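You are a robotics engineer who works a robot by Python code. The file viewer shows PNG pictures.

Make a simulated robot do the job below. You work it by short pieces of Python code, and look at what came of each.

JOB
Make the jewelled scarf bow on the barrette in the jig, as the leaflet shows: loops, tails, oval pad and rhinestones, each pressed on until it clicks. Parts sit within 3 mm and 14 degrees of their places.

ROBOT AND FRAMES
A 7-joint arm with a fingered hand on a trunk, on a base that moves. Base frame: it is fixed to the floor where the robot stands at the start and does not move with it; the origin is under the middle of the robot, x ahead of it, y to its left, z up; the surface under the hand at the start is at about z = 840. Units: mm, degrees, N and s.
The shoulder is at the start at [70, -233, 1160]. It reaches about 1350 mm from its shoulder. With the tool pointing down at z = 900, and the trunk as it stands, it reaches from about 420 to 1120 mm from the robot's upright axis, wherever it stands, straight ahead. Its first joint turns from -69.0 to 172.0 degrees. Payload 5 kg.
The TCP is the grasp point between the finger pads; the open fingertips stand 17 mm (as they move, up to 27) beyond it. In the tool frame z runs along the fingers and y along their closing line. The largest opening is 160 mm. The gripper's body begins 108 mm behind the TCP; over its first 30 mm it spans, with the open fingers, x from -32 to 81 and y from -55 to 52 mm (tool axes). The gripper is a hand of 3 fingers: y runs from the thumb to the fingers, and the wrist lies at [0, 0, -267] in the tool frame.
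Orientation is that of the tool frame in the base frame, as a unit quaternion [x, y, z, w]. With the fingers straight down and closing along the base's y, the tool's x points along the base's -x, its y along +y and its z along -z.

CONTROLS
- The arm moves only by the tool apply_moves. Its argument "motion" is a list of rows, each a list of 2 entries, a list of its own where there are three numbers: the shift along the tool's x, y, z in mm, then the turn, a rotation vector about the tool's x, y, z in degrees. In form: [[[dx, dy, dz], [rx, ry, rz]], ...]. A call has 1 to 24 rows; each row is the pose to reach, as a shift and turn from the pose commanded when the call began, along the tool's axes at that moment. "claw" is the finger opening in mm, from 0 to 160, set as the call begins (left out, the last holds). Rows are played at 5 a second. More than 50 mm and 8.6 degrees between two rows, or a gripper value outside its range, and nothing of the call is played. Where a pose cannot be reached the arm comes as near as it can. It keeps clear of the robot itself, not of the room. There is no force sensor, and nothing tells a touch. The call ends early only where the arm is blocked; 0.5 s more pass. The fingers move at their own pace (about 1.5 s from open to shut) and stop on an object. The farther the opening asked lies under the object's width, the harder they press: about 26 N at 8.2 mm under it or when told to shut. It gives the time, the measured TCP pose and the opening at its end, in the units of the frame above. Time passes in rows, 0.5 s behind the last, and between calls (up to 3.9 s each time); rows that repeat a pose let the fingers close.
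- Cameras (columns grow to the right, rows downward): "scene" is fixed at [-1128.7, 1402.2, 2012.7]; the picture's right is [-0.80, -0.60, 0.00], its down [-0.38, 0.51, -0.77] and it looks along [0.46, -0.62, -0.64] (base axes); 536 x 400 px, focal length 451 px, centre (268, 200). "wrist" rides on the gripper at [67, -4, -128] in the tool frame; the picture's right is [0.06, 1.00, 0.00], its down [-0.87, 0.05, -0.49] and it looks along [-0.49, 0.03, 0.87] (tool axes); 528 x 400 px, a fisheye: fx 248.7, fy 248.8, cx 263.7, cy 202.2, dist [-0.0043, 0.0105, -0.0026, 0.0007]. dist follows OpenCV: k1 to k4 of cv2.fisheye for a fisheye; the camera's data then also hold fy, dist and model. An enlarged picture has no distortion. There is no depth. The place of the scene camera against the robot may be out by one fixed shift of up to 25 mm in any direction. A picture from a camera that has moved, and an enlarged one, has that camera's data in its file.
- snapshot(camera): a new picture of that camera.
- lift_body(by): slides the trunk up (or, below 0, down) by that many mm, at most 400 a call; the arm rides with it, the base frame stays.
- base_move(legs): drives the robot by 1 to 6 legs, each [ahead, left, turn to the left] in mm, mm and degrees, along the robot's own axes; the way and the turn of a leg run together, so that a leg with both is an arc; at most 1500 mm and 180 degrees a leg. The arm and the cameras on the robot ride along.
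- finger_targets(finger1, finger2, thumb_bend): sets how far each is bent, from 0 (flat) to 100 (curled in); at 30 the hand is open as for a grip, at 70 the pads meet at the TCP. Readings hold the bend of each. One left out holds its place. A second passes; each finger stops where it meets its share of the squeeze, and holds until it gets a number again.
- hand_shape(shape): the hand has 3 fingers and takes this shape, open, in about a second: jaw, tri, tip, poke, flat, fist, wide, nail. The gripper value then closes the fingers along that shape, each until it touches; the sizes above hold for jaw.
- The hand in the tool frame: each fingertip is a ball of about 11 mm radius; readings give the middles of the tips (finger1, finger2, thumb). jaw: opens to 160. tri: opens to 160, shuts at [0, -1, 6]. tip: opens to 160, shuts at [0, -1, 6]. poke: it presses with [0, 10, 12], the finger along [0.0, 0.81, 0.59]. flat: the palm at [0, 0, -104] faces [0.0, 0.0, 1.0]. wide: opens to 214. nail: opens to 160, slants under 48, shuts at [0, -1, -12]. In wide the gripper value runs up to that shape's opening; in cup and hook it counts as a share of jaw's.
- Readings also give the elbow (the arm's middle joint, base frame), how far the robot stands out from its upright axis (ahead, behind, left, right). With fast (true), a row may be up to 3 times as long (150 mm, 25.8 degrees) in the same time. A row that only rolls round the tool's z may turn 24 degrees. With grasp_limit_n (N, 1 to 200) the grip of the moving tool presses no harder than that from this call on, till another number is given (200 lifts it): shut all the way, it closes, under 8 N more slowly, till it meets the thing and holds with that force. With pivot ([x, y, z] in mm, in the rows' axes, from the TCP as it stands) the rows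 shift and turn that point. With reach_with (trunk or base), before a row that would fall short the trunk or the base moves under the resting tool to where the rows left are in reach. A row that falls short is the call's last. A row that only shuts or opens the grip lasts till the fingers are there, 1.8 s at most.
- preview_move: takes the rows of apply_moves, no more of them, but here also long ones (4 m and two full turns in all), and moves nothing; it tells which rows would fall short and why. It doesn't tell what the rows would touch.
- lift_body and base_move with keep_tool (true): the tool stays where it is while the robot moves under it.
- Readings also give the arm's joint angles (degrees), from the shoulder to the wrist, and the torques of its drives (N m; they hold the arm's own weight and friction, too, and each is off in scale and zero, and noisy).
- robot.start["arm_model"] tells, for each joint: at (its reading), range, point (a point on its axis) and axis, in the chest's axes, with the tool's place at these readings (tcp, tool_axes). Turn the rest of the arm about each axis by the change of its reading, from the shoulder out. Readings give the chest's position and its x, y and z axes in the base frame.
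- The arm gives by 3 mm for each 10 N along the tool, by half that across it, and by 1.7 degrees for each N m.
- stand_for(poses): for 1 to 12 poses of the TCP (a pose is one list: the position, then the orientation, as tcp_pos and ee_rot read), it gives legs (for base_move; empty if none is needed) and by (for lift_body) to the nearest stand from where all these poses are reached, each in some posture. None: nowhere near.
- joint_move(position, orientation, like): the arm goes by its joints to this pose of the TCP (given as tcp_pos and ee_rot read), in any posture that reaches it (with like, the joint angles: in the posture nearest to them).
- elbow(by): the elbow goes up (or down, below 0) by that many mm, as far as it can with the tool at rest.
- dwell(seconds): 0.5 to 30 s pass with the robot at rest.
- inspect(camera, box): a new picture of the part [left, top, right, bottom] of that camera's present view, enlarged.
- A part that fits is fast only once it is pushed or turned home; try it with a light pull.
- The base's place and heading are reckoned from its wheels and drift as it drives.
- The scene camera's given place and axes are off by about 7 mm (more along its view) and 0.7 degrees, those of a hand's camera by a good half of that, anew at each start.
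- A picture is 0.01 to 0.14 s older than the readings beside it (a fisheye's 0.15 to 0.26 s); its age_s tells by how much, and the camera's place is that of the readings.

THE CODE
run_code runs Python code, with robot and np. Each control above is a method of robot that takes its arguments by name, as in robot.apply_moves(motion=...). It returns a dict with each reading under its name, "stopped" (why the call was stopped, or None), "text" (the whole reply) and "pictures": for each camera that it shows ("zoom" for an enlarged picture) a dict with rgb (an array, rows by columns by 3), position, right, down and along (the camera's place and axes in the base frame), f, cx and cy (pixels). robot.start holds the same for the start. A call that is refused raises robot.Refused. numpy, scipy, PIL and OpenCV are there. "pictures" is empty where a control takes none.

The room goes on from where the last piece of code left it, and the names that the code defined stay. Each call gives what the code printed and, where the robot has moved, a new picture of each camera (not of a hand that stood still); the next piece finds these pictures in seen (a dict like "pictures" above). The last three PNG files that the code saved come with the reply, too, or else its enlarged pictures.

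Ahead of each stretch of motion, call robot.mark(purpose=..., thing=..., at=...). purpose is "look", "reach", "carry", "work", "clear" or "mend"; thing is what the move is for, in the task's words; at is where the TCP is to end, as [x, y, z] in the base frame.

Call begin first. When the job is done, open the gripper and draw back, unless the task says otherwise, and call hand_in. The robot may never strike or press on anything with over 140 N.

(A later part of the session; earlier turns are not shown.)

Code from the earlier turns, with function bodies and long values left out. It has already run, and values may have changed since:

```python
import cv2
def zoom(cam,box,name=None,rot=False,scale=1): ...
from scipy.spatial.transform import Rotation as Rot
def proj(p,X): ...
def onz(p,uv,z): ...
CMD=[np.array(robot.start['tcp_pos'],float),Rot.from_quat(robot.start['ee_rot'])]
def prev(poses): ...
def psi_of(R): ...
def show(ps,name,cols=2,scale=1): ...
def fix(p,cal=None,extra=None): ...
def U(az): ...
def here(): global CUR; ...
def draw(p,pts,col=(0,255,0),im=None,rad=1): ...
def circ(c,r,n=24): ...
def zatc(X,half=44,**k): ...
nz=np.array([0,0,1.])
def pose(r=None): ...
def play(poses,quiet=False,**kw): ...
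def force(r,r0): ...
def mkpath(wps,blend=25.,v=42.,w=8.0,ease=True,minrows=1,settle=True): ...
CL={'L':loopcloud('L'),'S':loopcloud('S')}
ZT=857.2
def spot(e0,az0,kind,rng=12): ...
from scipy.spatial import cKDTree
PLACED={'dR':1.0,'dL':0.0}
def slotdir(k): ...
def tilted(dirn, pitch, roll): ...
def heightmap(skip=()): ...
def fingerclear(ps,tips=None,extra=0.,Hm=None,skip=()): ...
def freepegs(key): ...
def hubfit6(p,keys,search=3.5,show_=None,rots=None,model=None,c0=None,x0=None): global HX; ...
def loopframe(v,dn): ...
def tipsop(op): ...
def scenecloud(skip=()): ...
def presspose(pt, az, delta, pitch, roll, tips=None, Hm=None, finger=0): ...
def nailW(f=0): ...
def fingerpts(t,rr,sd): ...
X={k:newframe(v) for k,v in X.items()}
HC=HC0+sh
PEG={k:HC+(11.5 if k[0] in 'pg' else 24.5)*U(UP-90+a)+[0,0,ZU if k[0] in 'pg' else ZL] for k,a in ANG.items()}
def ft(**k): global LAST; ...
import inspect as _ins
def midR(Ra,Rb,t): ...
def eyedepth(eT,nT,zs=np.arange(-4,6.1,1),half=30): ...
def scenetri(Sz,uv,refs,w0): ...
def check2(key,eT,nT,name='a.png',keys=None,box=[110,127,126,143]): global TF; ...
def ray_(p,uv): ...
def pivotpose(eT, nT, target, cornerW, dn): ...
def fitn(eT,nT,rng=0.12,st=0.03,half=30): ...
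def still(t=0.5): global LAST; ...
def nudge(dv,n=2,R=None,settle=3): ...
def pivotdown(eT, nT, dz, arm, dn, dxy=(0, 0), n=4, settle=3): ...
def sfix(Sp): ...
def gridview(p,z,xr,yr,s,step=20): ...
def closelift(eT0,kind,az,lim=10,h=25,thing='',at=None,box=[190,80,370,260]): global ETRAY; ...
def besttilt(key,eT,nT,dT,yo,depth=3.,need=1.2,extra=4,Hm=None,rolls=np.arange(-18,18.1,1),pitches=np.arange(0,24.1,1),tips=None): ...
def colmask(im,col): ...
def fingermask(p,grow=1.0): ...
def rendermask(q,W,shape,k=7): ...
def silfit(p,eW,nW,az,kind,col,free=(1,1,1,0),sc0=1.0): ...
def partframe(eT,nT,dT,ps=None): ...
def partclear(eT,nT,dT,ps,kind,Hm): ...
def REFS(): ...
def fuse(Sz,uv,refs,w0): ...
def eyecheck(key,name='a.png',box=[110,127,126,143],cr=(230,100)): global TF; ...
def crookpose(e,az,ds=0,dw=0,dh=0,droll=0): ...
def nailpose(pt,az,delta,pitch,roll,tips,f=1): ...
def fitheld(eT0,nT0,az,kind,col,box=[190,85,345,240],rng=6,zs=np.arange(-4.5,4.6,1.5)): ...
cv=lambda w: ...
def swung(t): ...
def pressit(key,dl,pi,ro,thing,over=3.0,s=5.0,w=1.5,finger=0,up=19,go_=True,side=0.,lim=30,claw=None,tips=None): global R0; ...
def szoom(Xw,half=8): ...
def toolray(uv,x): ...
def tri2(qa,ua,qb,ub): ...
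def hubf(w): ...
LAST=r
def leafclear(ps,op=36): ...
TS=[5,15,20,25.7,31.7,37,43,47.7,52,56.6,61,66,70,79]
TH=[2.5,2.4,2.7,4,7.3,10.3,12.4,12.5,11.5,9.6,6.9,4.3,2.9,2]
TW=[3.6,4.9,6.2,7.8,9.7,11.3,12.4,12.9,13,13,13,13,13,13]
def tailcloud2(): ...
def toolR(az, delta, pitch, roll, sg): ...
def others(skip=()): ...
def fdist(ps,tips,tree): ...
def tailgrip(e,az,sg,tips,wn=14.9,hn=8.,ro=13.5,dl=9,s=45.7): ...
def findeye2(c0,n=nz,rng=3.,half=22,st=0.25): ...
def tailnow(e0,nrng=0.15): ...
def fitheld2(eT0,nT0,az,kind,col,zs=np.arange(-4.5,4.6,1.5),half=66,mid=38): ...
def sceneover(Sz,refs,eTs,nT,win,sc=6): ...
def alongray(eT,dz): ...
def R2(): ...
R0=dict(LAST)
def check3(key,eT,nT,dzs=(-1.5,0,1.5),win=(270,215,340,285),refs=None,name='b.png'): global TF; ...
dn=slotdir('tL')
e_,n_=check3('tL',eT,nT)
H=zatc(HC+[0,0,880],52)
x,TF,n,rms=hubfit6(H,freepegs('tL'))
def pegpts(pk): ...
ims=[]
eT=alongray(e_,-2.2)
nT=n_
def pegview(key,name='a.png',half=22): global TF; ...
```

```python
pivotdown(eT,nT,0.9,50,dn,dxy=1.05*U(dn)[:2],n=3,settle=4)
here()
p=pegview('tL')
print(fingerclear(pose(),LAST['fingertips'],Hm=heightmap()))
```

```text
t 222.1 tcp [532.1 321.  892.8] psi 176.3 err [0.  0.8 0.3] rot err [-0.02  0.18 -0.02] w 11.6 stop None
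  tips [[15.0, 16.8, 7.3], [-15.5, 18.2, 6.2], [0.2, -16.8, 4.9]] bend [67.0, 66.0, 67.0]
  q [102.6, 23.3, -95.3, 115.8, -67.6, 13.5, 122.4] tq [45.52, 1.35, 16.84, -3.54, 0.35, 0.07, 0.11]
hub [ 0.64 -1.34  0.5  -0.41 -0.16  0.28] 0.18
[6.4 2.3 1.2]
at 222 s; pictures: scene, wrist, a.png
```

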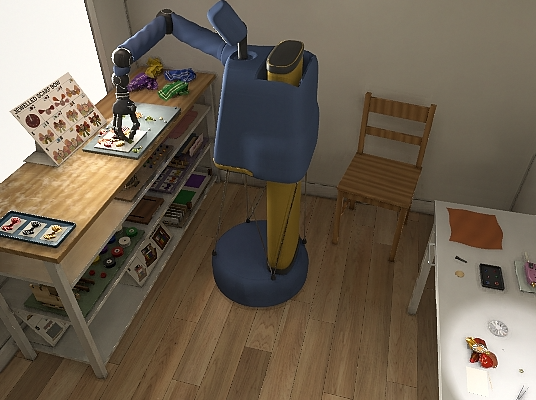

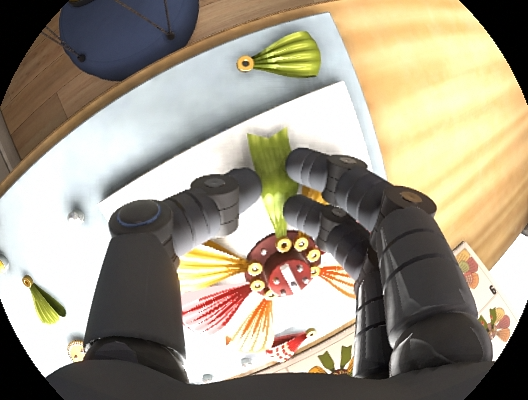

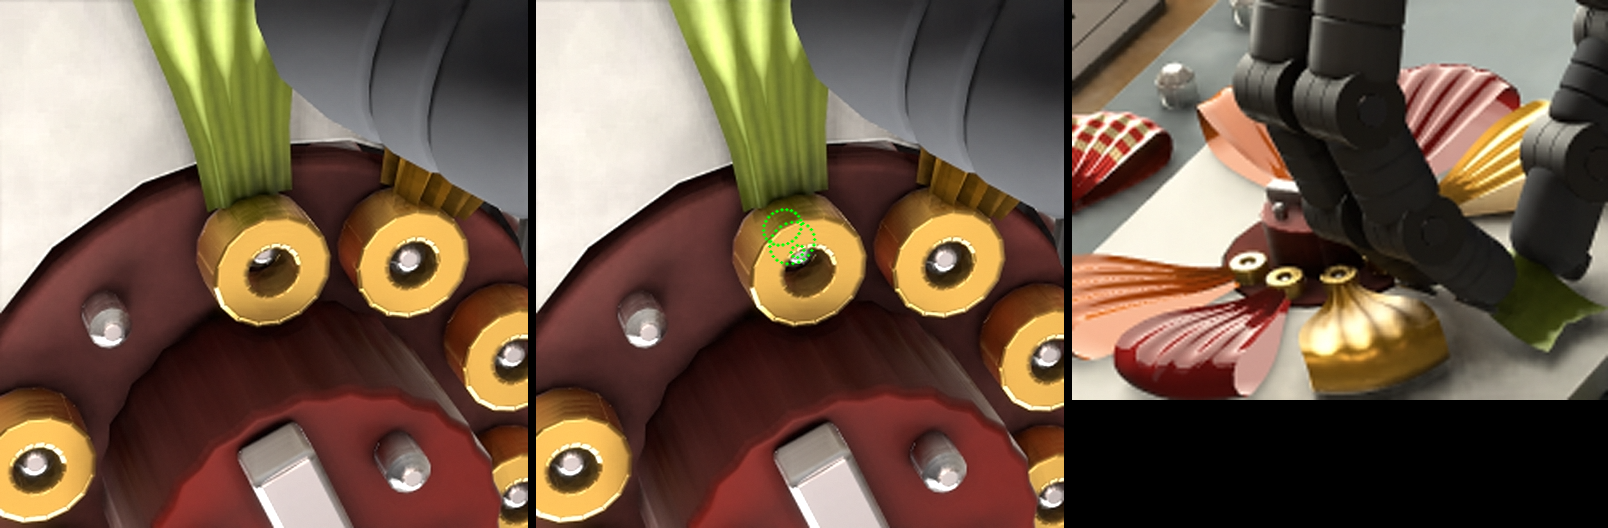

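```python
for op in (10,16,22,28,34,44):print(op,np.round(tipsop(op),1).tolist())
```

```text
10 [[15.0, 16.0, 6.0], [-15.0, 16.0, 6.0], [0.0, -17.0, 5.0]]
16 [[15.0, 19.0, 6.0], [-15.0, 19.0, 6.0], [0.0, -20.0, 5.0]]
22 [[15.0, 22.0, 6.0], [-15.0, 22.0, 6.0], [0.0, -23.0, 5.0]]
28 [[15.0, 25.0, 6.0], [-15.0, 25.0, 6.0], [0.0, -26.0, 5.0]]
34 [[15.0, 28.0, 6.0], [-15.0, 28.0, 6.0], [0.0, -29.0, 5.0]]
44 [[15.0, 33.0, 6.0], [-15.0, 33.0, 6.0], [0.0, -34.0, 5.0]]
at 222 s; pictures: none, as the robot has not moved
```

```python
robot.mark(purpose='clear',thing='left green tail',at=[float(v) for v in pose()[0]])
ft(thumb_bend=64.5)
p=pegview('tL')
show([zatc(TF(PEG['tL'])+35*U(dn),90),zoom('scene',[100,115,150,155])],'b.png')
```

```text
t 223.1 tcp [533.  321.6 893.4] psi 176.3 err [0.9 1.4 0.9] rot err [0.1  0.29 0.01] w 28.2 stop None
  tips [[15.0, 16.8, 7.3], [-15.1, 17.7, 6.6], [-0.5, -22.6, 5.3]] bend [66.0, 66.0, 65.0]
  q [102.6, 23.3, -95.3, 115.8, -67.7, 13.6, 122.4] tq [46.29, 0.72, 18.24, -2.57, 0.48, 0.24, 0.0]
hub [ 0.5  -1.52  0.4  -0.   -0.2   0.2 ] 0.1
at 223 s; pictures: scene, wrist, a.png, b.png
```

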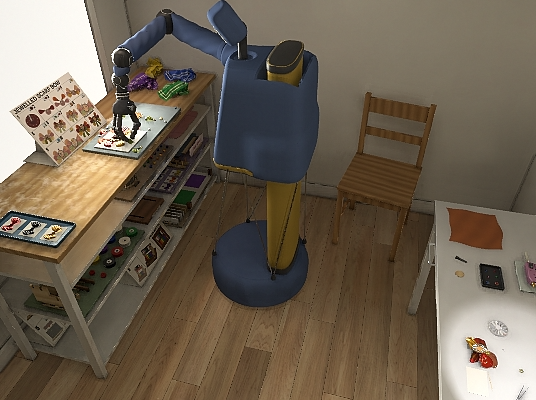

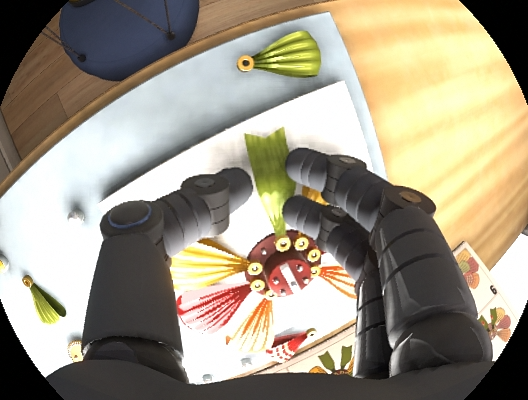

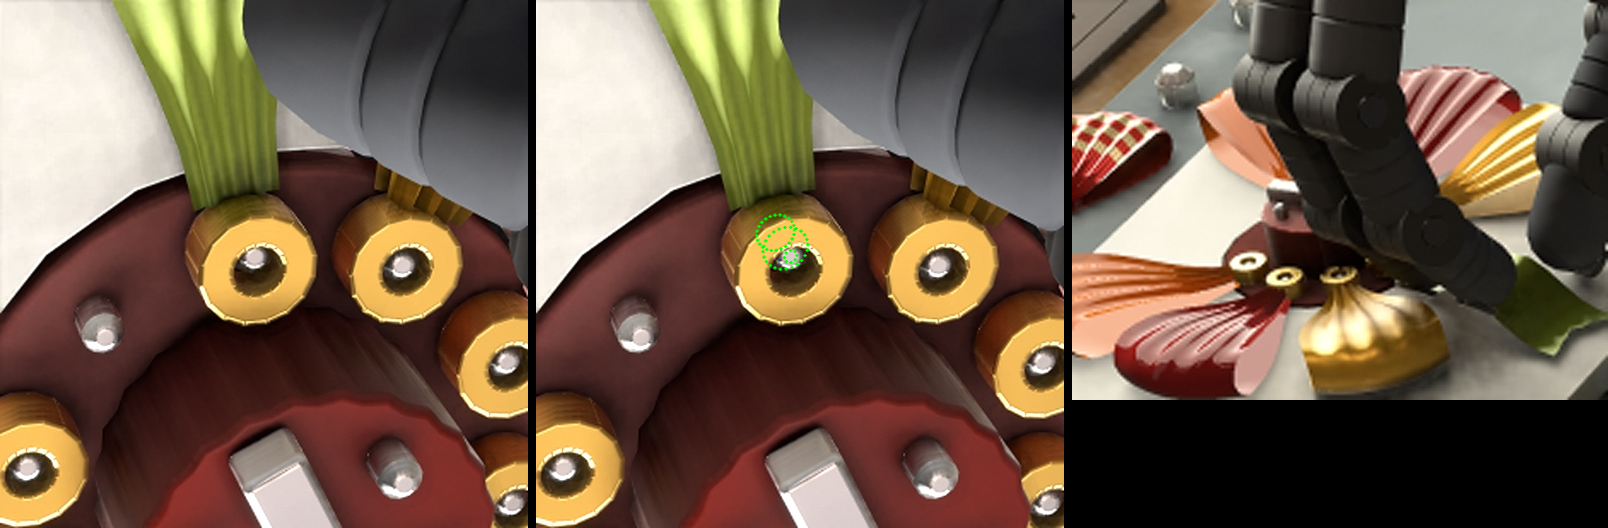

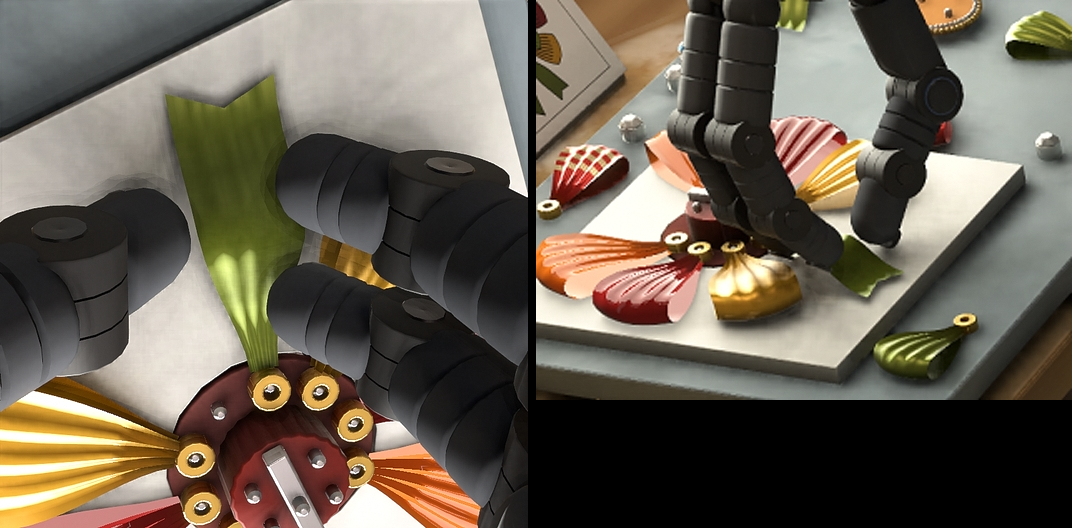

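```python
pz=zatc(TF(PEG['tL'])+35*U(dn),90)
print(TS,TH,TW)
pk=TF(PEG['tL'])
for uv in [(165,95),(228,108),(274,72)]:
    for z in (868,870):
        w=onz(fix(pz),uv,z) if True else None
        print(uv,z,loopframe(np.ravel(w)-pk,dn))
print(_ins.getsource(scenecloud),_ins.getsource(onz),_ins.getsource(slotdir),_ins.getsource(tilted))
```

```text
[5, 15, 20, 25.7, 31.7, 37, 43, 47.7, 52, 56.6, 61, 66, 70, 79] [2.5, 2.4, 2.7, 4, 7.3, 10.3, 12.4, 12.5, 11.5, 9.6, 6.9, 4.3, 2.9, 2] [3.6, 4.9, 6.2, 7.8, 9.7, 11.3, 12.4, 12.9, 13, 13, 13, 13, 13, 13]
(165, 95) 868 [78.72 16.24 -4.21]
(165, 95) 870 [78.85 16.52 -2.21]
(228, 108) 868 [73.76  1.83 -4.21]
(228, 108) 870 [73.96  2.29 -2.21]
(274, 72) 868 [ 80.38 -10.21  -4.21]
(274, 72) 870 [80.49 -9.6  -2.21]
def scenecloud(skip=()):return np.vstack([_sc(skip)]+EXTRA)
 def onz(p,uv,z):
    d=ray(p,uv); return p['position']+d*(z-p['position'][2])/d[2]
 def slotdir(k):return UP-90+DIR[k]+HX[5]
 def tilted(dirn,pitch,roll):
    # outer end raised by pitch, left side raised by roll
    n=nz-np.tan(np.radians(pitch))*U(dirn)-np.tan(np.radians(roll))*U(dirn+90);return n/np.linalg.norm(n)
at 223 s; pictures: 1099_zoom.png
```

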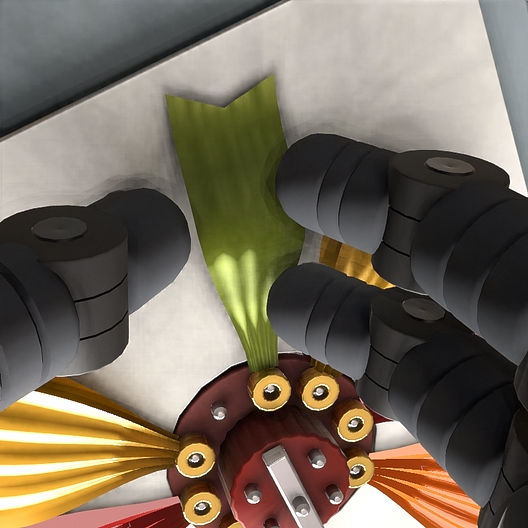

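```python
PLACED['tL']=2.0
Hm=heightmap();tips=LAST['fingertips'];print(fingerclear(pose(),tips,Hm=Hm))
pk=TF(PEG['tL']);dn=slotdir('tL')+2
for dl in (-180,-185,-190,-175):
  for pi in (16,20):
    for ro in (-8,-3,3):
        ps,cl=presspose(pk+4.5*U(dn)-1.5*U(dn+90),dn,dl,pi,ro,tips=tips,Hm=Hm,finger=1)
        W=ps[0]+ps[1].apply(fingerpts(tips[1],11,1));ij=np.round(W[:,:2]-HC[:2]+130).astype(int);k_=np.argmin(W[:,2]-Hm[ij[:,0],ij[:,1]])
        print(dl,pi,ro,np.round(ps[0],1),cl,loopframe(W[k_]-pk+[0,0,4.7],dn))
```

```text
[ 1.6 -0.6 -0.8]
-180 16 -8 [558.7 310.3 895.3] [ 2.2  0.  -4.3] [ 4.5 -1.5  6. ]
-180 16 -3 [558.8 312.  897.1] [2.4 0.  0.3] [ 4.5 -1.5  6. ]
-180 16 3 [558.8 314.3 899. ] [2.5 0.  5.9] [ 4.5 -1.5  6. ]
-180 20 -8 [560.3 310.4 896.4] [ 4.9  0.  -3.3] [ 4.5 -1.5  6. ]
-180 20 -3 [560.5 312.2 898.1] [5.  0.  1.2] [ 4.5 -1.5  6. ]
-180 20 3 [560.6 314.5 900. ] [5.1 0.  4.7] [ 4.5 -1.5  6. ]
-185 16 -8 [557.  312.1 896. ] [2.8 0.  5.9] [ 4.5 -1.5  6. ]
-185 16 -3 [557.1 313.8 897.6] [ 2.7  0.  10.1] [ 4.5 -1.5  6. ]
-185 16 3 [557.1 316.1 899.3] [ 2.5  0.  15.1] [ 4.5 -1.5  6. ]
-185 20 -8 [558.7 312.2 897.2] [5.3 0.  2.4] [ 4.5 -1.5  6. ]
-185 20 -3 [558.8 314.  898.8] [5.2 0.  7.3] [ 4.5 -1.5  6. ]
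-185 20 3 [558.9 316.3 900.5] [ 5.  0. 13.] [ 4.5 -1.5  6. ]
-190 16 -8 [555.5 314.  896.6] [3.2 0.  7.3] [ 4.5 -1.5  6. ]
-190 16 -3 [555.5 315.8 898.1] [ 2.8  0.  11.4] [ 4.5 -1.5  6. ]
-190 16 3 [555.5 318.1 899.6] [ 2.2  0.  16.2] [ 4.5 -1.5  6. ]
-190 20 -8 [557.2 314.1 897.9] [5.8 0.  9. ] [ 4.5 -1.5  6. ]
-190 20 -3 [557.3 316.  899.4] [ 5.3  0.  12.9] [ 4.5 -1.5  6. ]
-190 20 3 [557.3 318.3 900.9] [ 4.7  0.  17.7] [ 4.5 -1.5  6. ]
-175 16 -8 [560.5 308.7 894.5] [ 1.7  0.  -9.3] [ 4.5 -1.5  6. ]
-175 16 -3 [560.6 310.4 896.5] [ 2.1  0.  -4.9] [ 4.5 -1.5  6. ]
-175 16 3 [560.7 312.6 898.6] [2.6 0.  0.4] [ 4.5 -1.5  6. ]
-175 20 -8 [562.1 308.8 895.5] [ 4.4  0.  -8.5] [ 4.5 -1.5  6. ]
-175 20 -3 [562.3 310.5 897.4] [ 4.8  0.  -4.2] [ 4.5 -1.5  6. ]
-175 20 3 [562.4 312.8 899.5] [5.2 0.  1. ] [ 4.5 -1.5  6. ]
at 223 s; pictures: none, as the robot has not moved
```

```python
ps=pressit('tL',-187,20,-6,'left green tail',finger=1,s=4.7,w=-1.2,up=15)
here();p=pegview('tL')
```

```text
press pose [558.  313.4 898.1] 179.6 [5.4 0.  9.6] touch [ 4.7 -1.2  6. ]
least clearance on the way 5.1
every row is in reach
t 226.0 tcp [557.1 313.5 895.7] psi 179.3 err [0.  1.  0.4] rot err [-0.08  0.08  0.18] w 28.3 stop None
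  tips [[15.0, 16.8, 7.3], [-15.1, 17.7, 6.6], [-0.5, -22.6, 5.3]] bend [66.0, 66.0, 65.0]
  q [106.3, 19.3, -102.1, 104.5, -69.2, 31.1, 111.4] tq [47.24, 2.6, 18.4, -3.19, 0.19, 0.43, 0.13]
force [ 1.  -0.4  3. ] nail [ 5.87 -2.79  4.  ]
hub [-0.45 -0.89  1.68 -0.28  0.44 -0.06] 0.36
at 226 s; pictures: scene, wrist, a.png
```

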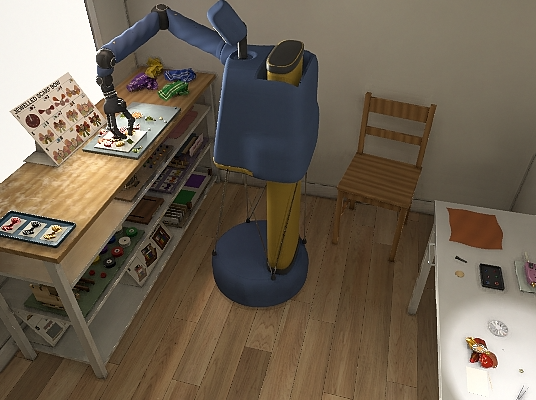

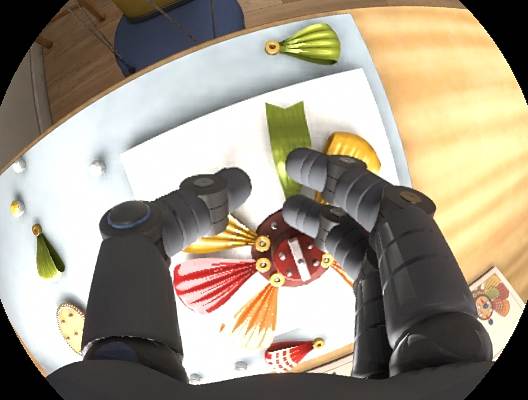

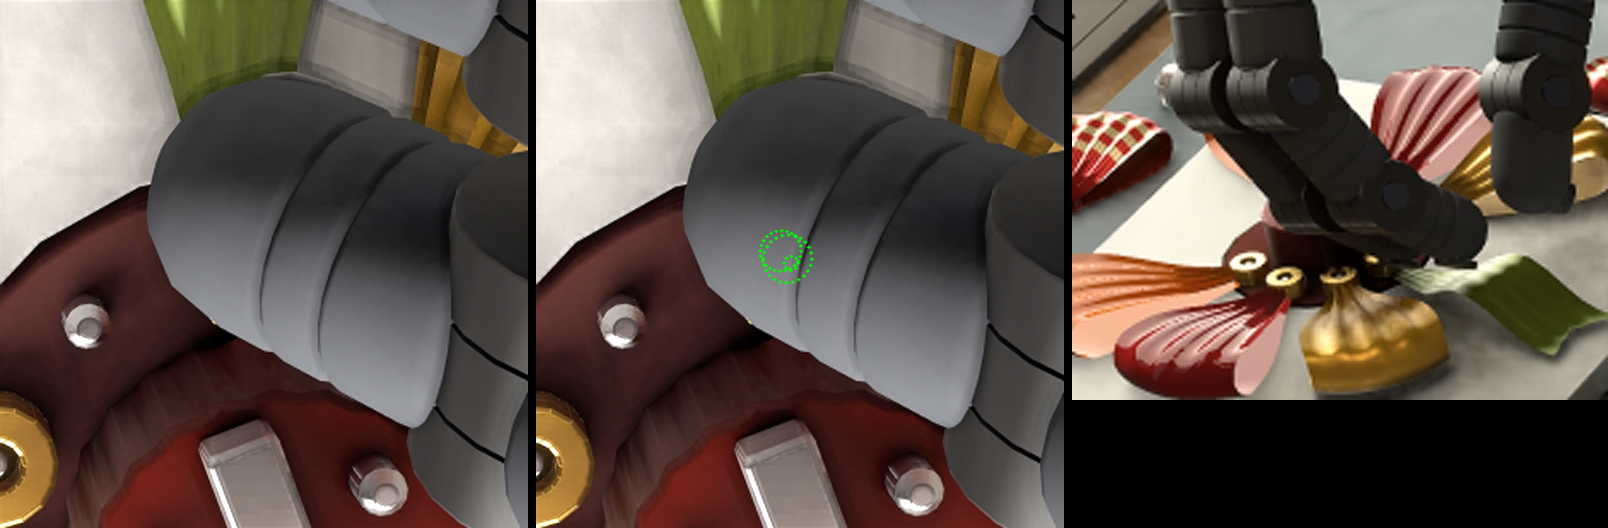

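```python
nudge([0,0,-2.0],n=2,settle=2);print(force(LAST,R0),loopframe(nailW(1)-pk+[0,0,4.7],dn))
here();show([zoom('scene',[110,127,126,143]),zatc(HC+[0,0,880],52)],'a.png')
```

```text
t 226.9 tcp [557.2 313.8 895.7] psi 179.4 err [0.1 1.3 2.4] rot err [-0.19 -0.03  0.16] w 28.3 stop None
  tips [[15.0, 16.8, 7.3], [-15.1, 17.7, 6.6], [-0.5, -22.6, 5.3]] bend [66.0, 66.0, 65.0]
  q [106.1, 19.4, -102.1, 104.6, -69.1, 30.9, 111.5] tq [48.21, 0.85, 17.16, -3.09, 0.11, 0.65, 0.05]
[ 1.7 -0.2  2.7] [ 6.29 -1.1   1.48]
at 227 s; pictures: scene, wrist, a.png
```

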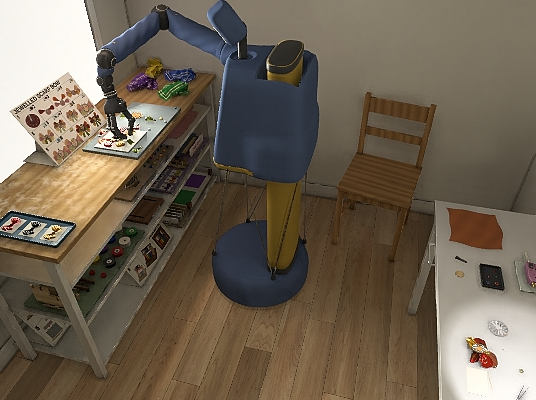

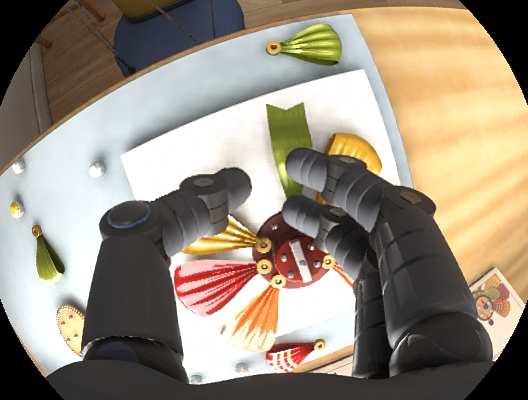

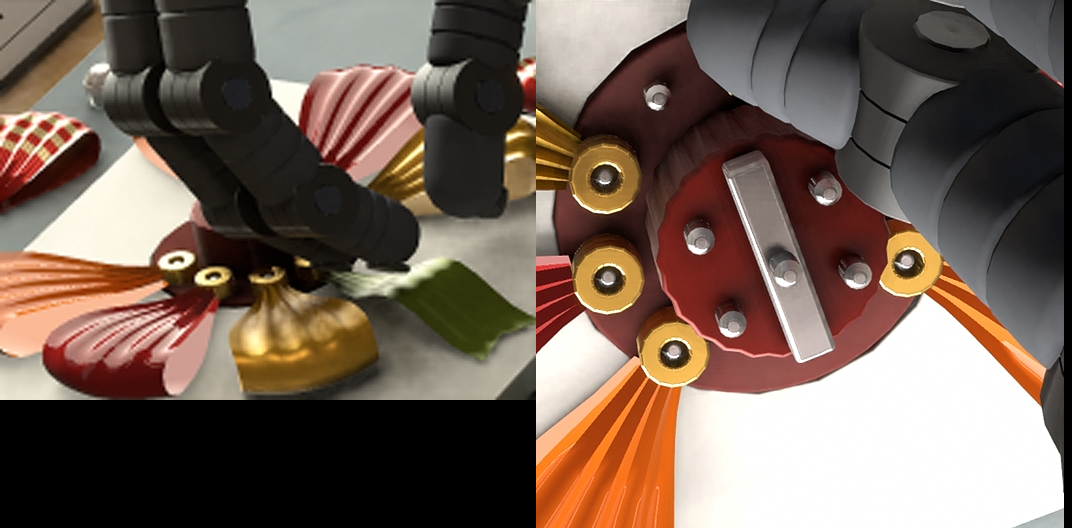

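```python
nudge([0,0,-1.2],n=1,settle=2);print(force(LAST,R0))
p0,Rc=CMD[0].copy(),CMD[1]
robot.mark(purpose='clear',thing='left green tail',at=[float(v) for v in p0+[0,0,30]+8*U(dn)])
play([(p0+[0,0,6],Rc),(p0+[0,0,16]+3*U(dn),Rc),(p0+[0,0,30]+8*U(dn),Rc),(p0+[0,0,30.01]+8*U(dn),Rc)])
here();p=pegview('tL')
```

```text
t 227.6 tcp [557.3 315.2 893.5] psi 179.4 err [0.2 2.7 1.4] rot err [-0.19 -0.03  0.16] w 28.3 stop None
  tips [[15.0, 16.8, 7.3], [-15.0, 17.6, 5.7], [-0.5, -22.6, 5.3]] bend [66.0, 67.0, 65.0]
  q [106.1, 19.4, -102.1, 104.6, -69.1, 30.8, 111.4] tq [47.64, 2.23, 17.03, -2.39, 0.02, 0.29, 0.22]
[0.9 0.1 3.8]
t 228.6 tcp [548.9 314.9 923.3] psi 179.5 err [-0.2  3.2  1.2] rot err [-0.06 -0.03  0.06] w 28.3 stop None
  tips [[15.0, 16.8, 7.3], [-15.0, 17.6, 5.7], [-0.5, -22.6, 5.3]] bend [66.0, 66.0, 65.0]
  q [107.6, 19.6, -100.3, 105.4, -70.5, 32.5, 112.6] tq [48.74, 1.91, 17.73, -4.57, 0.08, 0.67, 0.03]
hub [-0.84 -1.87  3.49 -0.   -0.24  0.39] 0.17
at 229 s; pictures: scene, wrist, a.png
```

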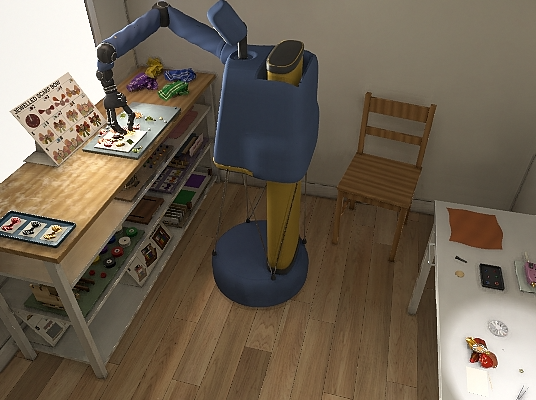

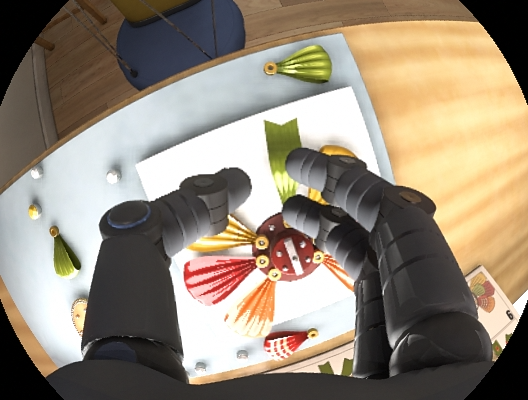

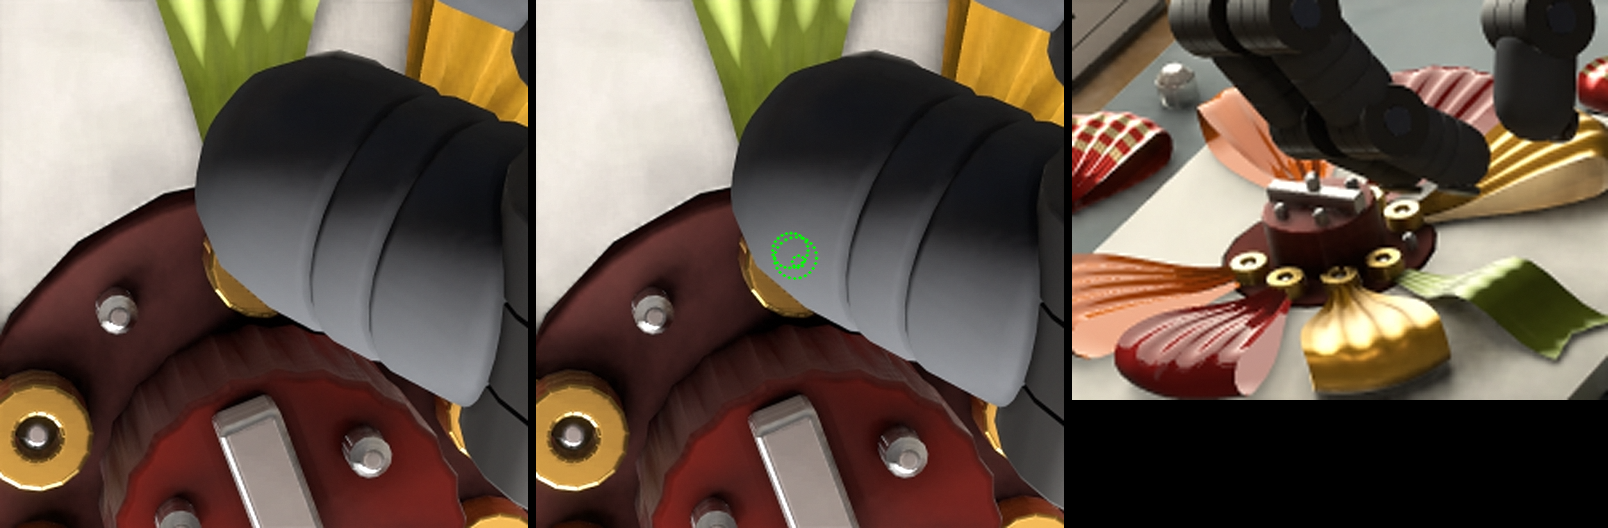

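```python
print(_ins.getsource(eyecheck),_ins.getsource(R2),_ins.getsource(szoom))
Sz=zoom('scene',[110,127,126,143]);print(Sz['rgb'].shape,Sz['f'])
im=cv2.resize(Sz['rgb'][170:330,140:400],None,fx=5,fy=5,interpolation=cv2.INTER_CUBIC)
off=np.mean([np.array(u_)-proj(Sz,X_)[0] for X_,u_ in R2()],0)
im2=im.copy()
for k in ['oL','dL','yL','tL','yR','tR']:
    for u,v in (proj(Sz,circ(TF(PEG[k])+[0,0,1.3],5.3,32))+off-[140,170])*5:cv2.circle(im2,(int(u),int(v)),1,(0,255,0),-1)
show([im,im2],'a.png',cols=1)
```

```text
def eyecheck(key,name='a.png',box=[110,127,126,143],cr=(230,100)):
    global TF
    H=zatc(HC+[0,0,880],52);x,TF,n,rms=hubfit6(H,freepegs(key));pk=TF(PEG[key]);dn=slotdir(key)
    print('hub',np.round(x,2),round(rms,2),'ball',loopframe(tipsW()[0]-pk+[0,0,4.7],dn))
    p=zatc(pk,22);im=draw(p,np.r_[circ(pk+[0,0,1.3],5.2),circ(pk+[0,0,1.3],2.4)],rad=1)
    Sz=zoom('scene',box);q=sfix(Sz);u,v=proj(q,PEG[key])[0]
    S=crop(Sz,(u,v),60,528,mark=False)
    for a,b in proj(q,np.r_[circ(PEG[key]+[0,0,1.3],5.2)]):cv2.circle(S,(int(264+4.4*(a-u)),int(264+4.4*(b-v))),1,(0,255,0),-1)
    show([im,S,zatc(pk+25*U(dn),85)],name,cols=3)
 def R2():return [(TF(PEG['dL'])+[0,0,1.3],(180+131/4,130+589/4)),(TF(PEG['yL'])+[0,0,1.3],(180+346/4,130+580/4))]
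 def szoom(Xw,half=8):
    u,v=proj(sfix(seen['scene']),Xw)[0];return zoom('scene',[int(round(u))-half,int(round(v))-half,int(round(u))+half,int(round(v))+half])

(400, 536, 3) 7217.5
at 229 s; pictures: a.png
```

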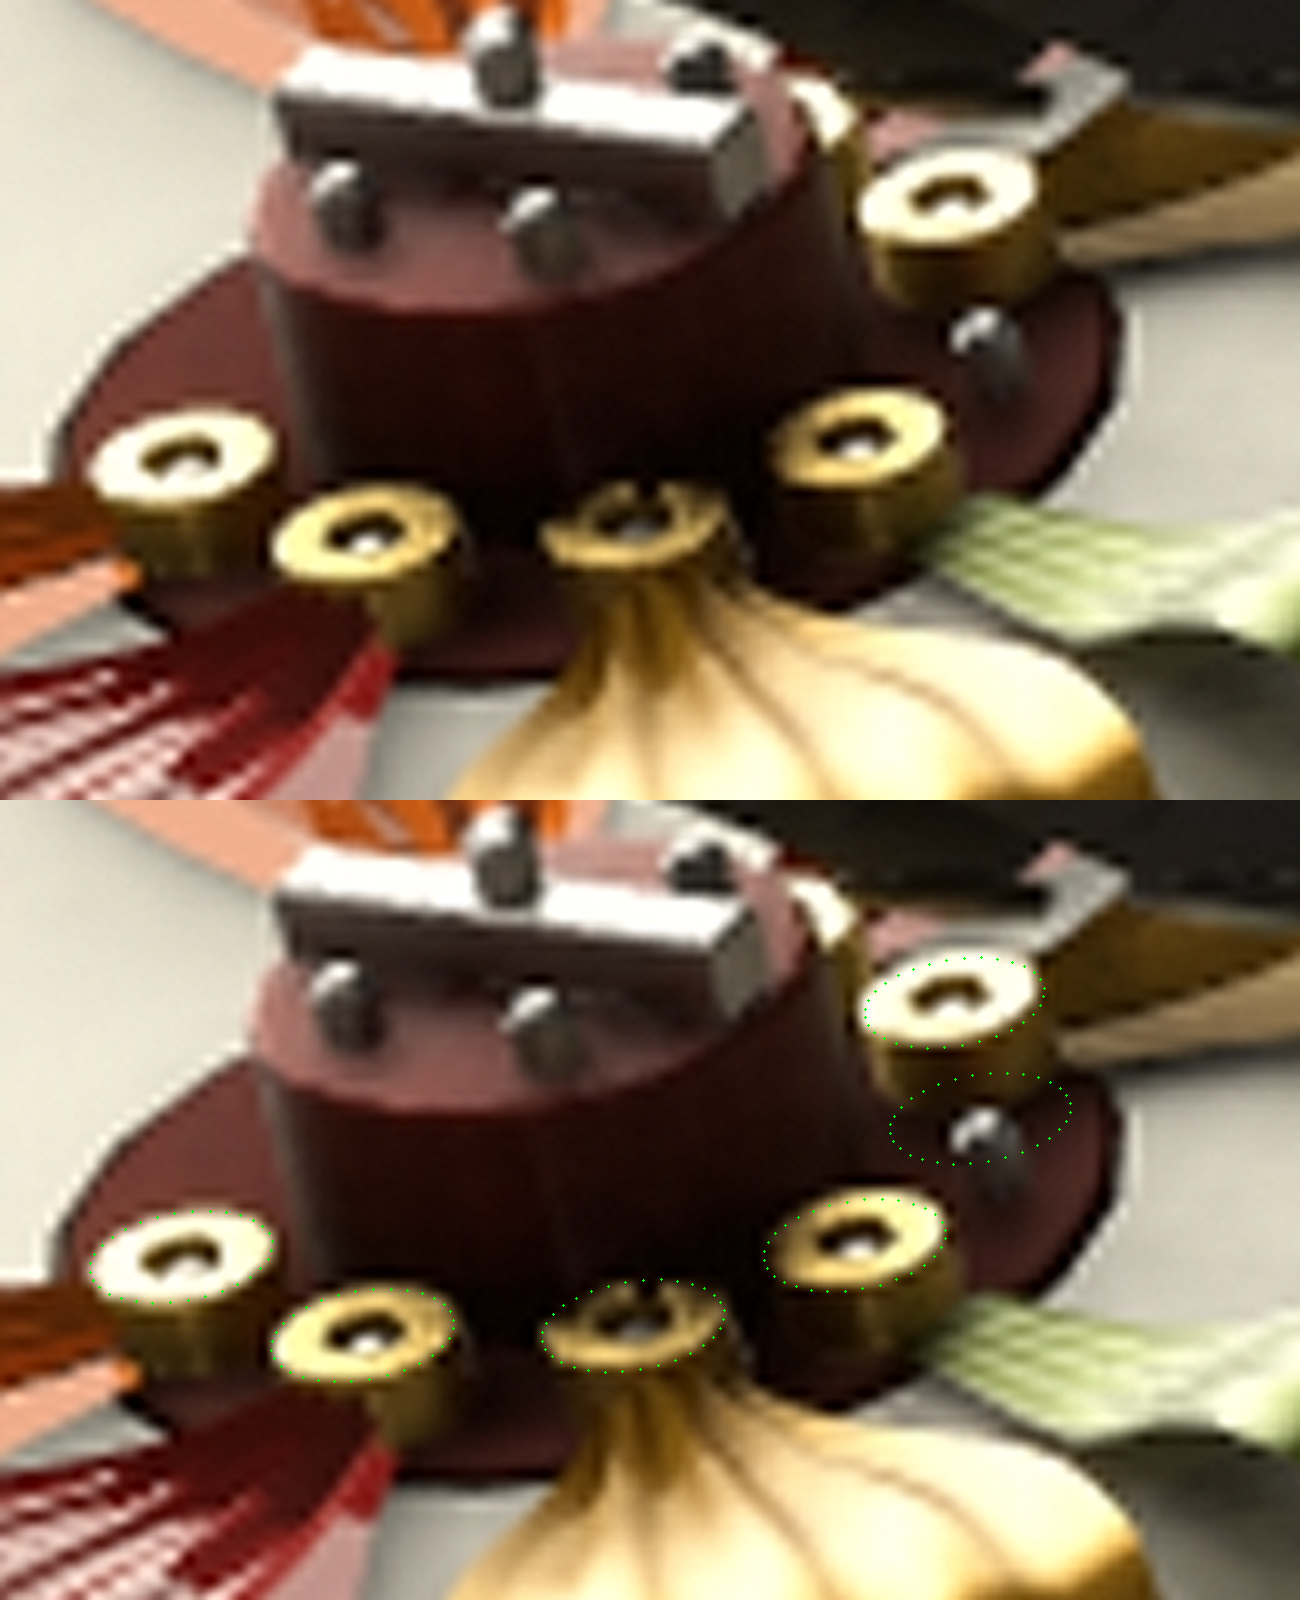

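```python
show([zoom('scene',[80,95,185,170])],'a.png',cols=1,scale=2)
```

```text
at 229 s; pictures: a.png
```

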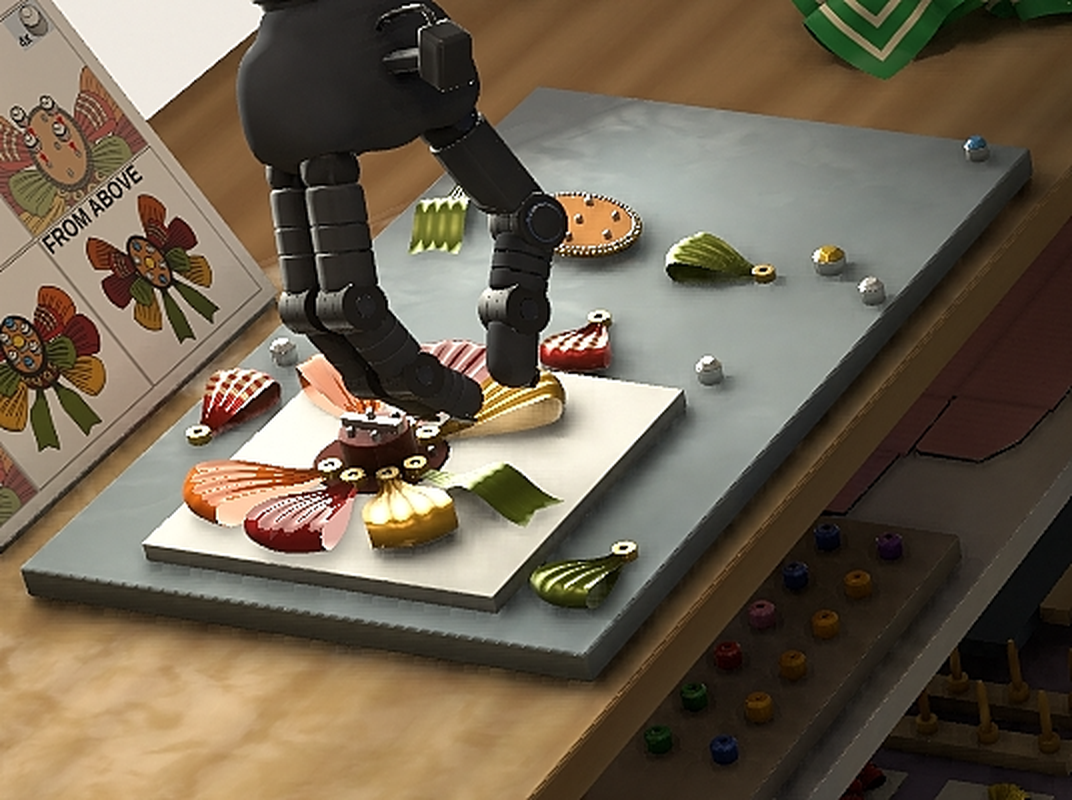

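```python
e=X['eT2'].copy();az=131.
tc=tipsop(12)
for ro,hn in ((13.5,8),(11,7),(9,6.5)):
    gp=tailgrip(e,az,+1,tc,ro=ro,hn=hn)
    print(ro,hn,np.round(gp[0],1),psi_of(gp[1]))
    for op in (12,22,30):
        tp=tipsop(op);print('  op',op,[round((gp[0]+gp[1].apply(fingerpts(t,rr,sd)))[:,2].min()-ZT,1) for t,rr,sd in zip(tp,(11,11,11.7),(1,1,-1))],[loopframe(gp[0]+gp[1].apply(t)-e+[0,0,6],az).round(1).tolist() for t in tp])
    Ri=gp[1].inv();eT0=Ri.apply(e-gp[0]);nT0=Ri.apply(nz);dT0=Ri.apply(U(az));print('  eT',np.round(eT0,1))
    Hm=heightmap()
    for yo in(-4,0,4,8):print('  ',yo,besttilt('tR',eT0,nT0,dT0,yo,Hm=Hm,tips=tc,extra=0)[:2])
```

```text
13.5 8 [778.  160.9 879. ] -40.244764396390394
  op 12 [np.float64(7.1), np.float64(8.2), np.float64(-2.1)] [[31.1, 8.2, 19.4], [60.8, 12.8, 20.4], [51.4, -23.3, 12.8]]
  op 22 [np.float64(8.3), np.float64(9.4), np.float64(-3.3)] [[30.3, 13.0, 20.5], [60.0, 17.6, 21.6], [52.2, -28.1, 11.7]]
  op 30 [np.float64(9.2), np.float64(10.3), np.float64(-4.2)] [[29.7, 16.9, 21.4], [59.3, 21.4, 22.5], [52.8, -32.0, 10.7]]
  eT [47.5 10.9 17.1]
   -4 [(np.float64(14.0), np.float64(-8.0), np.float64(16.1), array([ 8.3, 13.4,  1.3]), array([ 8.3, 13.4,  1.3])), (np.float64(12.0), np.float64(-11.0), np.float64(16.3), array([5.4, 9.9, 1.2]), array([5.4, 9.9, 1.2]))]
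   0 [(np.float64(8.0), np.float64(-10.0), np.float64(12.8), array([2.2, 3.7, 3.2]), array([2.2, 3.7, 3.2])), (np.float64(12.0), np.float64(-6.0), np.float64(13.4), array([ 6.4, 10.8,  1.3]), array([ 6.4, 10.8,  1.3]))]
   4 [(np.float64(5.0), np.float64(-4.0), np.float64(6.4), array([2. , 3.3, 1.2]), array([2. , 3.3, 1.2])), (np.float64(6.0), np.float64(-3.0), np.float64(6.7), array([2.9, 4.5, 1.3]), array([2.9, 4.5, 1.3]))]
   8 [(np.float64(5.0), np.float64(2.0), np.float64(5.4), array([1.5, 3. , 6. ]), array([1.5, 3. , 6. ])), (np.float64(4.0), np.float64(4.0), np.float64(5.7), array([1.3, 2.7, 4.1]), array([1.3, 2.7, 4.1]))]
11 7 [777.5 160.4 878.9] -40.16272147829511
  op 12 [np.float64(6.3), np.float64(7.2), np.float64(-1.2)] [[31.1, 8.7, 18.6], [60.8, 13.3, 19.5], [51.4, -23.1, 13.5]]
  op 22 [np.float64(7.2), np.float64(8.1), np.float64(-2.1)] [[30.3, 13.6, 19.6], [60.0, 18.2, 20.5], [52.2, -27.9, 12.5]]
  op 30 [np.float64(8.0), np.float64(8.9), np.float64(-2.8)] [[29.7, 17.5, 20.3], [59.3, 22.1, 21.2], [52.8, -31.8, 11.8]]
  eT [47.5 11.  16.7]
   -4 [(np.float64(12.0), np.float64(-9.0), np.float64(15.0), array([5.7, 9.8, 1.3]), array([5.7, 9.8, 1.3])), (np.float64(14.0), np.float64(-6.0), np.float64(15.2), array([ 7.9, 13. ,  1.2]), array([ 7.9, 13. ,  1.2]))]
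   0 [(np.float64(8.0), np.float64(-9.0), np.float64(12.0), array([1.7, 4.6, 1.2]), array([1.7, 4.6, 1.2])), (np.float64(9.0), np.float64(-8.0), np.float64(12.0), array([2.4, 5.9, 1.4]), array([2.4, 5.9, 1.4]))]
   4 [(np.float64(5.0), np.float64(-3.0), np.float64(5.8), array([1.2, 2.4, 1.8]), array([1.2, 2.4, 1.8])), (np.float64(6.0), np.float64(-3.0), np.float64(6.7), array([1.9, 3.3, 2.6]), array([1.9, 3.3, 2.6]))]
   8 [(np.float64(6.0), np.float64(2.0), np.float64(6.3), array([1.2, 2.8, 7.8]), array([1.2, 2.8, 7.8])), (np.float64(6.0), np.float64(3.0), np.float64(6.7), array([1.4, 3.1, 7.2]), array([1.4, 3.1, 7.2]))]
9 6.5 [777.1 160.1 879.2] -40.109023955964474
  op 12 [np.float64(5.9), np.float64(6.6), np.float64(-0.0)] [[31.1, 9.2, 18.4], [60.8, 13.8, 19.1], [51.4, -22.8, 14.3]]
  op 22 [np.float64(6.7), np.float64(7.4), np.float64(-0.8)] [[30.3, 14.0, 19.1], [60.0, 18.7, 19.8], [52.2, -27.7, 13.5]]
  op 30 [np.float64(7.3), np.float64(8.0), np.float64(-1.4)] [[29.7, 17.9, 19.7], [59.3, 22.6, 20.5], [52.8, -31.6, 12.9]]
  eT [47.5 11.  16.8]
   -4 [(np.float64(12.0), np.float64(-7.0), np.float64(13.9), array([5.9, 9.9, 1.3]), array([5.9, 9.9, 1.3])), (np.float64(10.0), np.float64(-10.0), np.float64(14.1), array([3.7, 6.8, 1.3]), array([3.7, 6.8, 1.3]))]
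   0 [(np.float64(8.0), np.float64(-7.0), np.float64(10.6), array([2.2, 4.7, 1.3]), array([2.2, 4.7, 1.3])), (np.float64(10.0), np.float64(-4.0), np.float64(10.8), array([5. , 7.7, 1.2]), array([5. , 7.7, 1.2]))]
   4 [(np.float64(6.0), np.float64(-1.0), np.float64(6.1), array([2.1, 3.4, 1.8]), array([2.1, 3.4, 1.8])), (np.float64(6.0), np.float64(-2.0), np.float64(6.3), array([1.6, 3. , 2.4]), array([1.6, 3. , 2.4]))]
   8 [(np.float64(6.0), np.float64(4.0), np.float64(7.2), array([1.2, 2.8, 7.7]), array([1.2, 2.8, 7.7])), (np.float64(7.0), np.float64(2.0), np.float64(7.3), array([1.4, 3.1, 9.6]), array([1.4, 3.1, 9.6]))]
at 229 s; pictures: none, as the robot has not moved
```

```python
print(ETRAY)
gp=tailgrip(e,az,+1,tc,ro=7,hn=6)
p0,Rc=pose();hv=(gp[0]+[0,0,38],gp[1])
Rm=midR(Rc,gp[1]) if False else Rc*Rot.from_rotvec((Rc.inv()*gp[1]).as_rotvec()*0.35)
w=[(p0*0.7+hv[0]*0.3+[0,0,22],Rm),(hv[0]*0.9+p0*0.1+[0,0,18],Rc*Rot.from_rotvec((Rc.inv()*gp[1]).as_rotvec()*0.9)),hv]
rows=mkpath(w);print(len(rows),[round(psi_of(r[1])) for r in rows],min(leafclear(r) for r in rows));print(prev(rows)['text'])
```

```text
[44.40477696  4.58420653 13.46781946]
20 [-177, -168, -160, -151, -143, -135, -127, -119, -110, -102, -95, -87, -79, -71, -63, -55, -47, -42, -40, -40] 45.4
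every row is in reach
fingertips at the last pose, as now bent (base frame): [[777.0, 139.0, 912.0], [753.0, 157.0, 914.0], [791.0, 179.0, 910.0]]
at 229 s; pictures: scene, wrist
```

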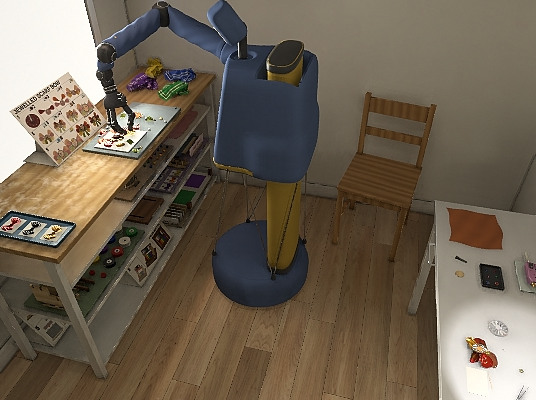

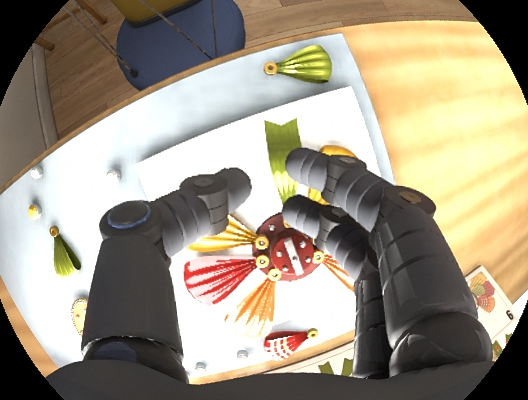

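```python
robot.mark(purpose='reach',thing='right green tail',at=[float(v) for v in gp[0]])
play(rows+[(rows[-1][0]+[0,0,-0.01],rows[-1][1])],claw=30)
e,az,Fz,im=spot(X['eT2'],131,'T')
show([Fz,im],'a.png')
```

```text
t 233.2 tcp [776.5 161.7 918.4] psi -40.3 err [-0.2  2.   1. ] rot err [ 0.13 -0.11  0.2 ] w 29.8 stop None
  tips [[14.9, 26.0, 6.4], [-15.6, 26.2, 5.9], [0.0, -27.2, 5.3]] bend [63.0, 63.0, 63.0]
  q [123.9, 21.1, -129.9, 96.7, -65.3, 33.3, -49.1] tq [49.87, -0.32, 14.3, -8.81, -0.41, 0.26, 0.14]
eyelet [803.75 118.95 863.2 ] 17.8 dir 128.0
at 233 s; pictures: scene, wrist, a.png
```

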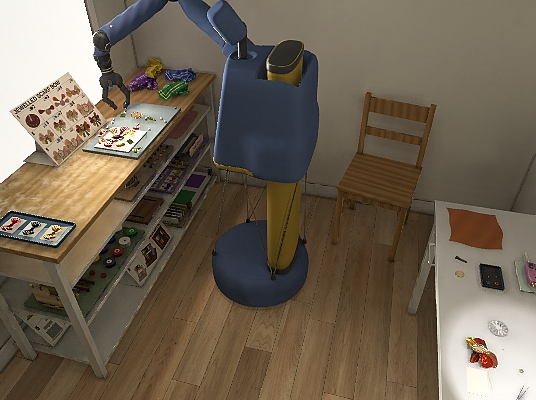

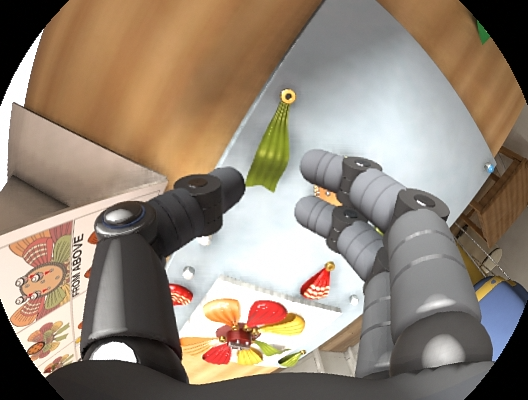

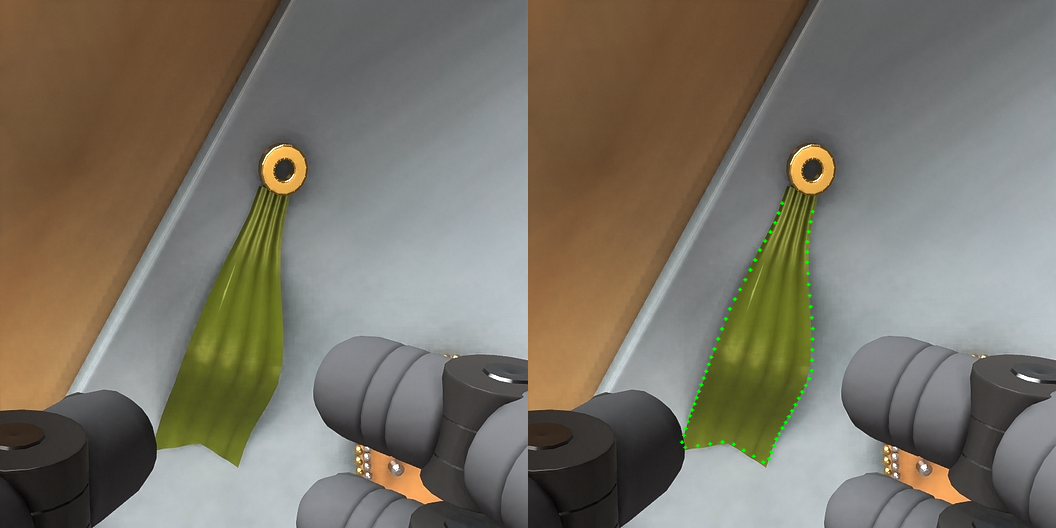

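```python
q=fix(Fz);E1,E2=onz(q,(290,0),ZT),onz(q,(90,375),ZT);print(hubf(E1),hubf(E2))
ed=(E2-E1)/np.linalg.norm(E2-E1);en=np.cross(ed,nz);print(en)
for ro,hn,dl in ((7,6,9),(13.5,8,9),(7,6,7)):
    gp=tailgrip(e,az,+1,tc,ro=ro,hn=hn,dl=dl)
    for op in (12,28):
        tp=tipsop(op);W=gp[0]+gp[1].apply(fingerpts(tp[2],11.7,-1));lo=W[W[:,2]<W[:,2].min()+0.4]
        print(ro,op,round(W[:,2].min()-ZT,1),np.round((lo-E1)@en,1)[[0,-1]],[loopframe(gp[0]+gp[1].apply(t)-e+[0,0,6],az).round(1).tolist() for t in tp],
          [round(cKDTree(e-[0,0,6]+Rot.from_euler('z',az,degrees=True).apply(CL['T'])).query(gp[0]+gp[1].apply(t))[0]-r,1) for t,r in zip(tp,(11,11,11.7))])
```

```text
[305.  123.8 857.2] [208.2 122.8 857.2]
[ 0.92464686  0.38082565 -0.        ]
7 12 1.1 [-4.1  1.8] [[31.1, 9.6, 18.0], [60.8, 14.2, 18.6], [51.4, -22.5, 15.1]] [-2.4, -2.0, -1.9]
7 28 0.2 [3.2 9. ] [[29.9, 17.4, 19.0], [59.5, 22.1, 19.6], [52.7, -30.4, 14.1]] [1.0, 1.9, 5.8]
13.5 12 -2.1 [-3.4  0.9] [[31.1, 8.2, 19.4], [60.8, 12.8, 20.4], [51.4, -23.3, 12.8]] [-1.2, -0.5, -1.4]
13.5 28 -3.9 [3.7 8. ] [[29.9, 15.9, 21.2], [59.5, 20.5, 22.3], [52.7, -31.0, 11.0]] [1.9, 2.9, 6.3]
7 12 1.1 [-3.2  2.2] [[31.0, 10.1, 18.1], [60.8, 13.7, 18.6], [50.2, -22.7, 15.1]] [-2.3, -2.1, -1.7]
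7 28 0.2 [4.1 9.5] [[30.0, 18.0, 19.1], [59.8, 21.6, 19.5], [51.1, -30.6, 14.1]] [1.2, 1.6, 6.0]
at 233 s; pictures: none, as the robot has not moved
```

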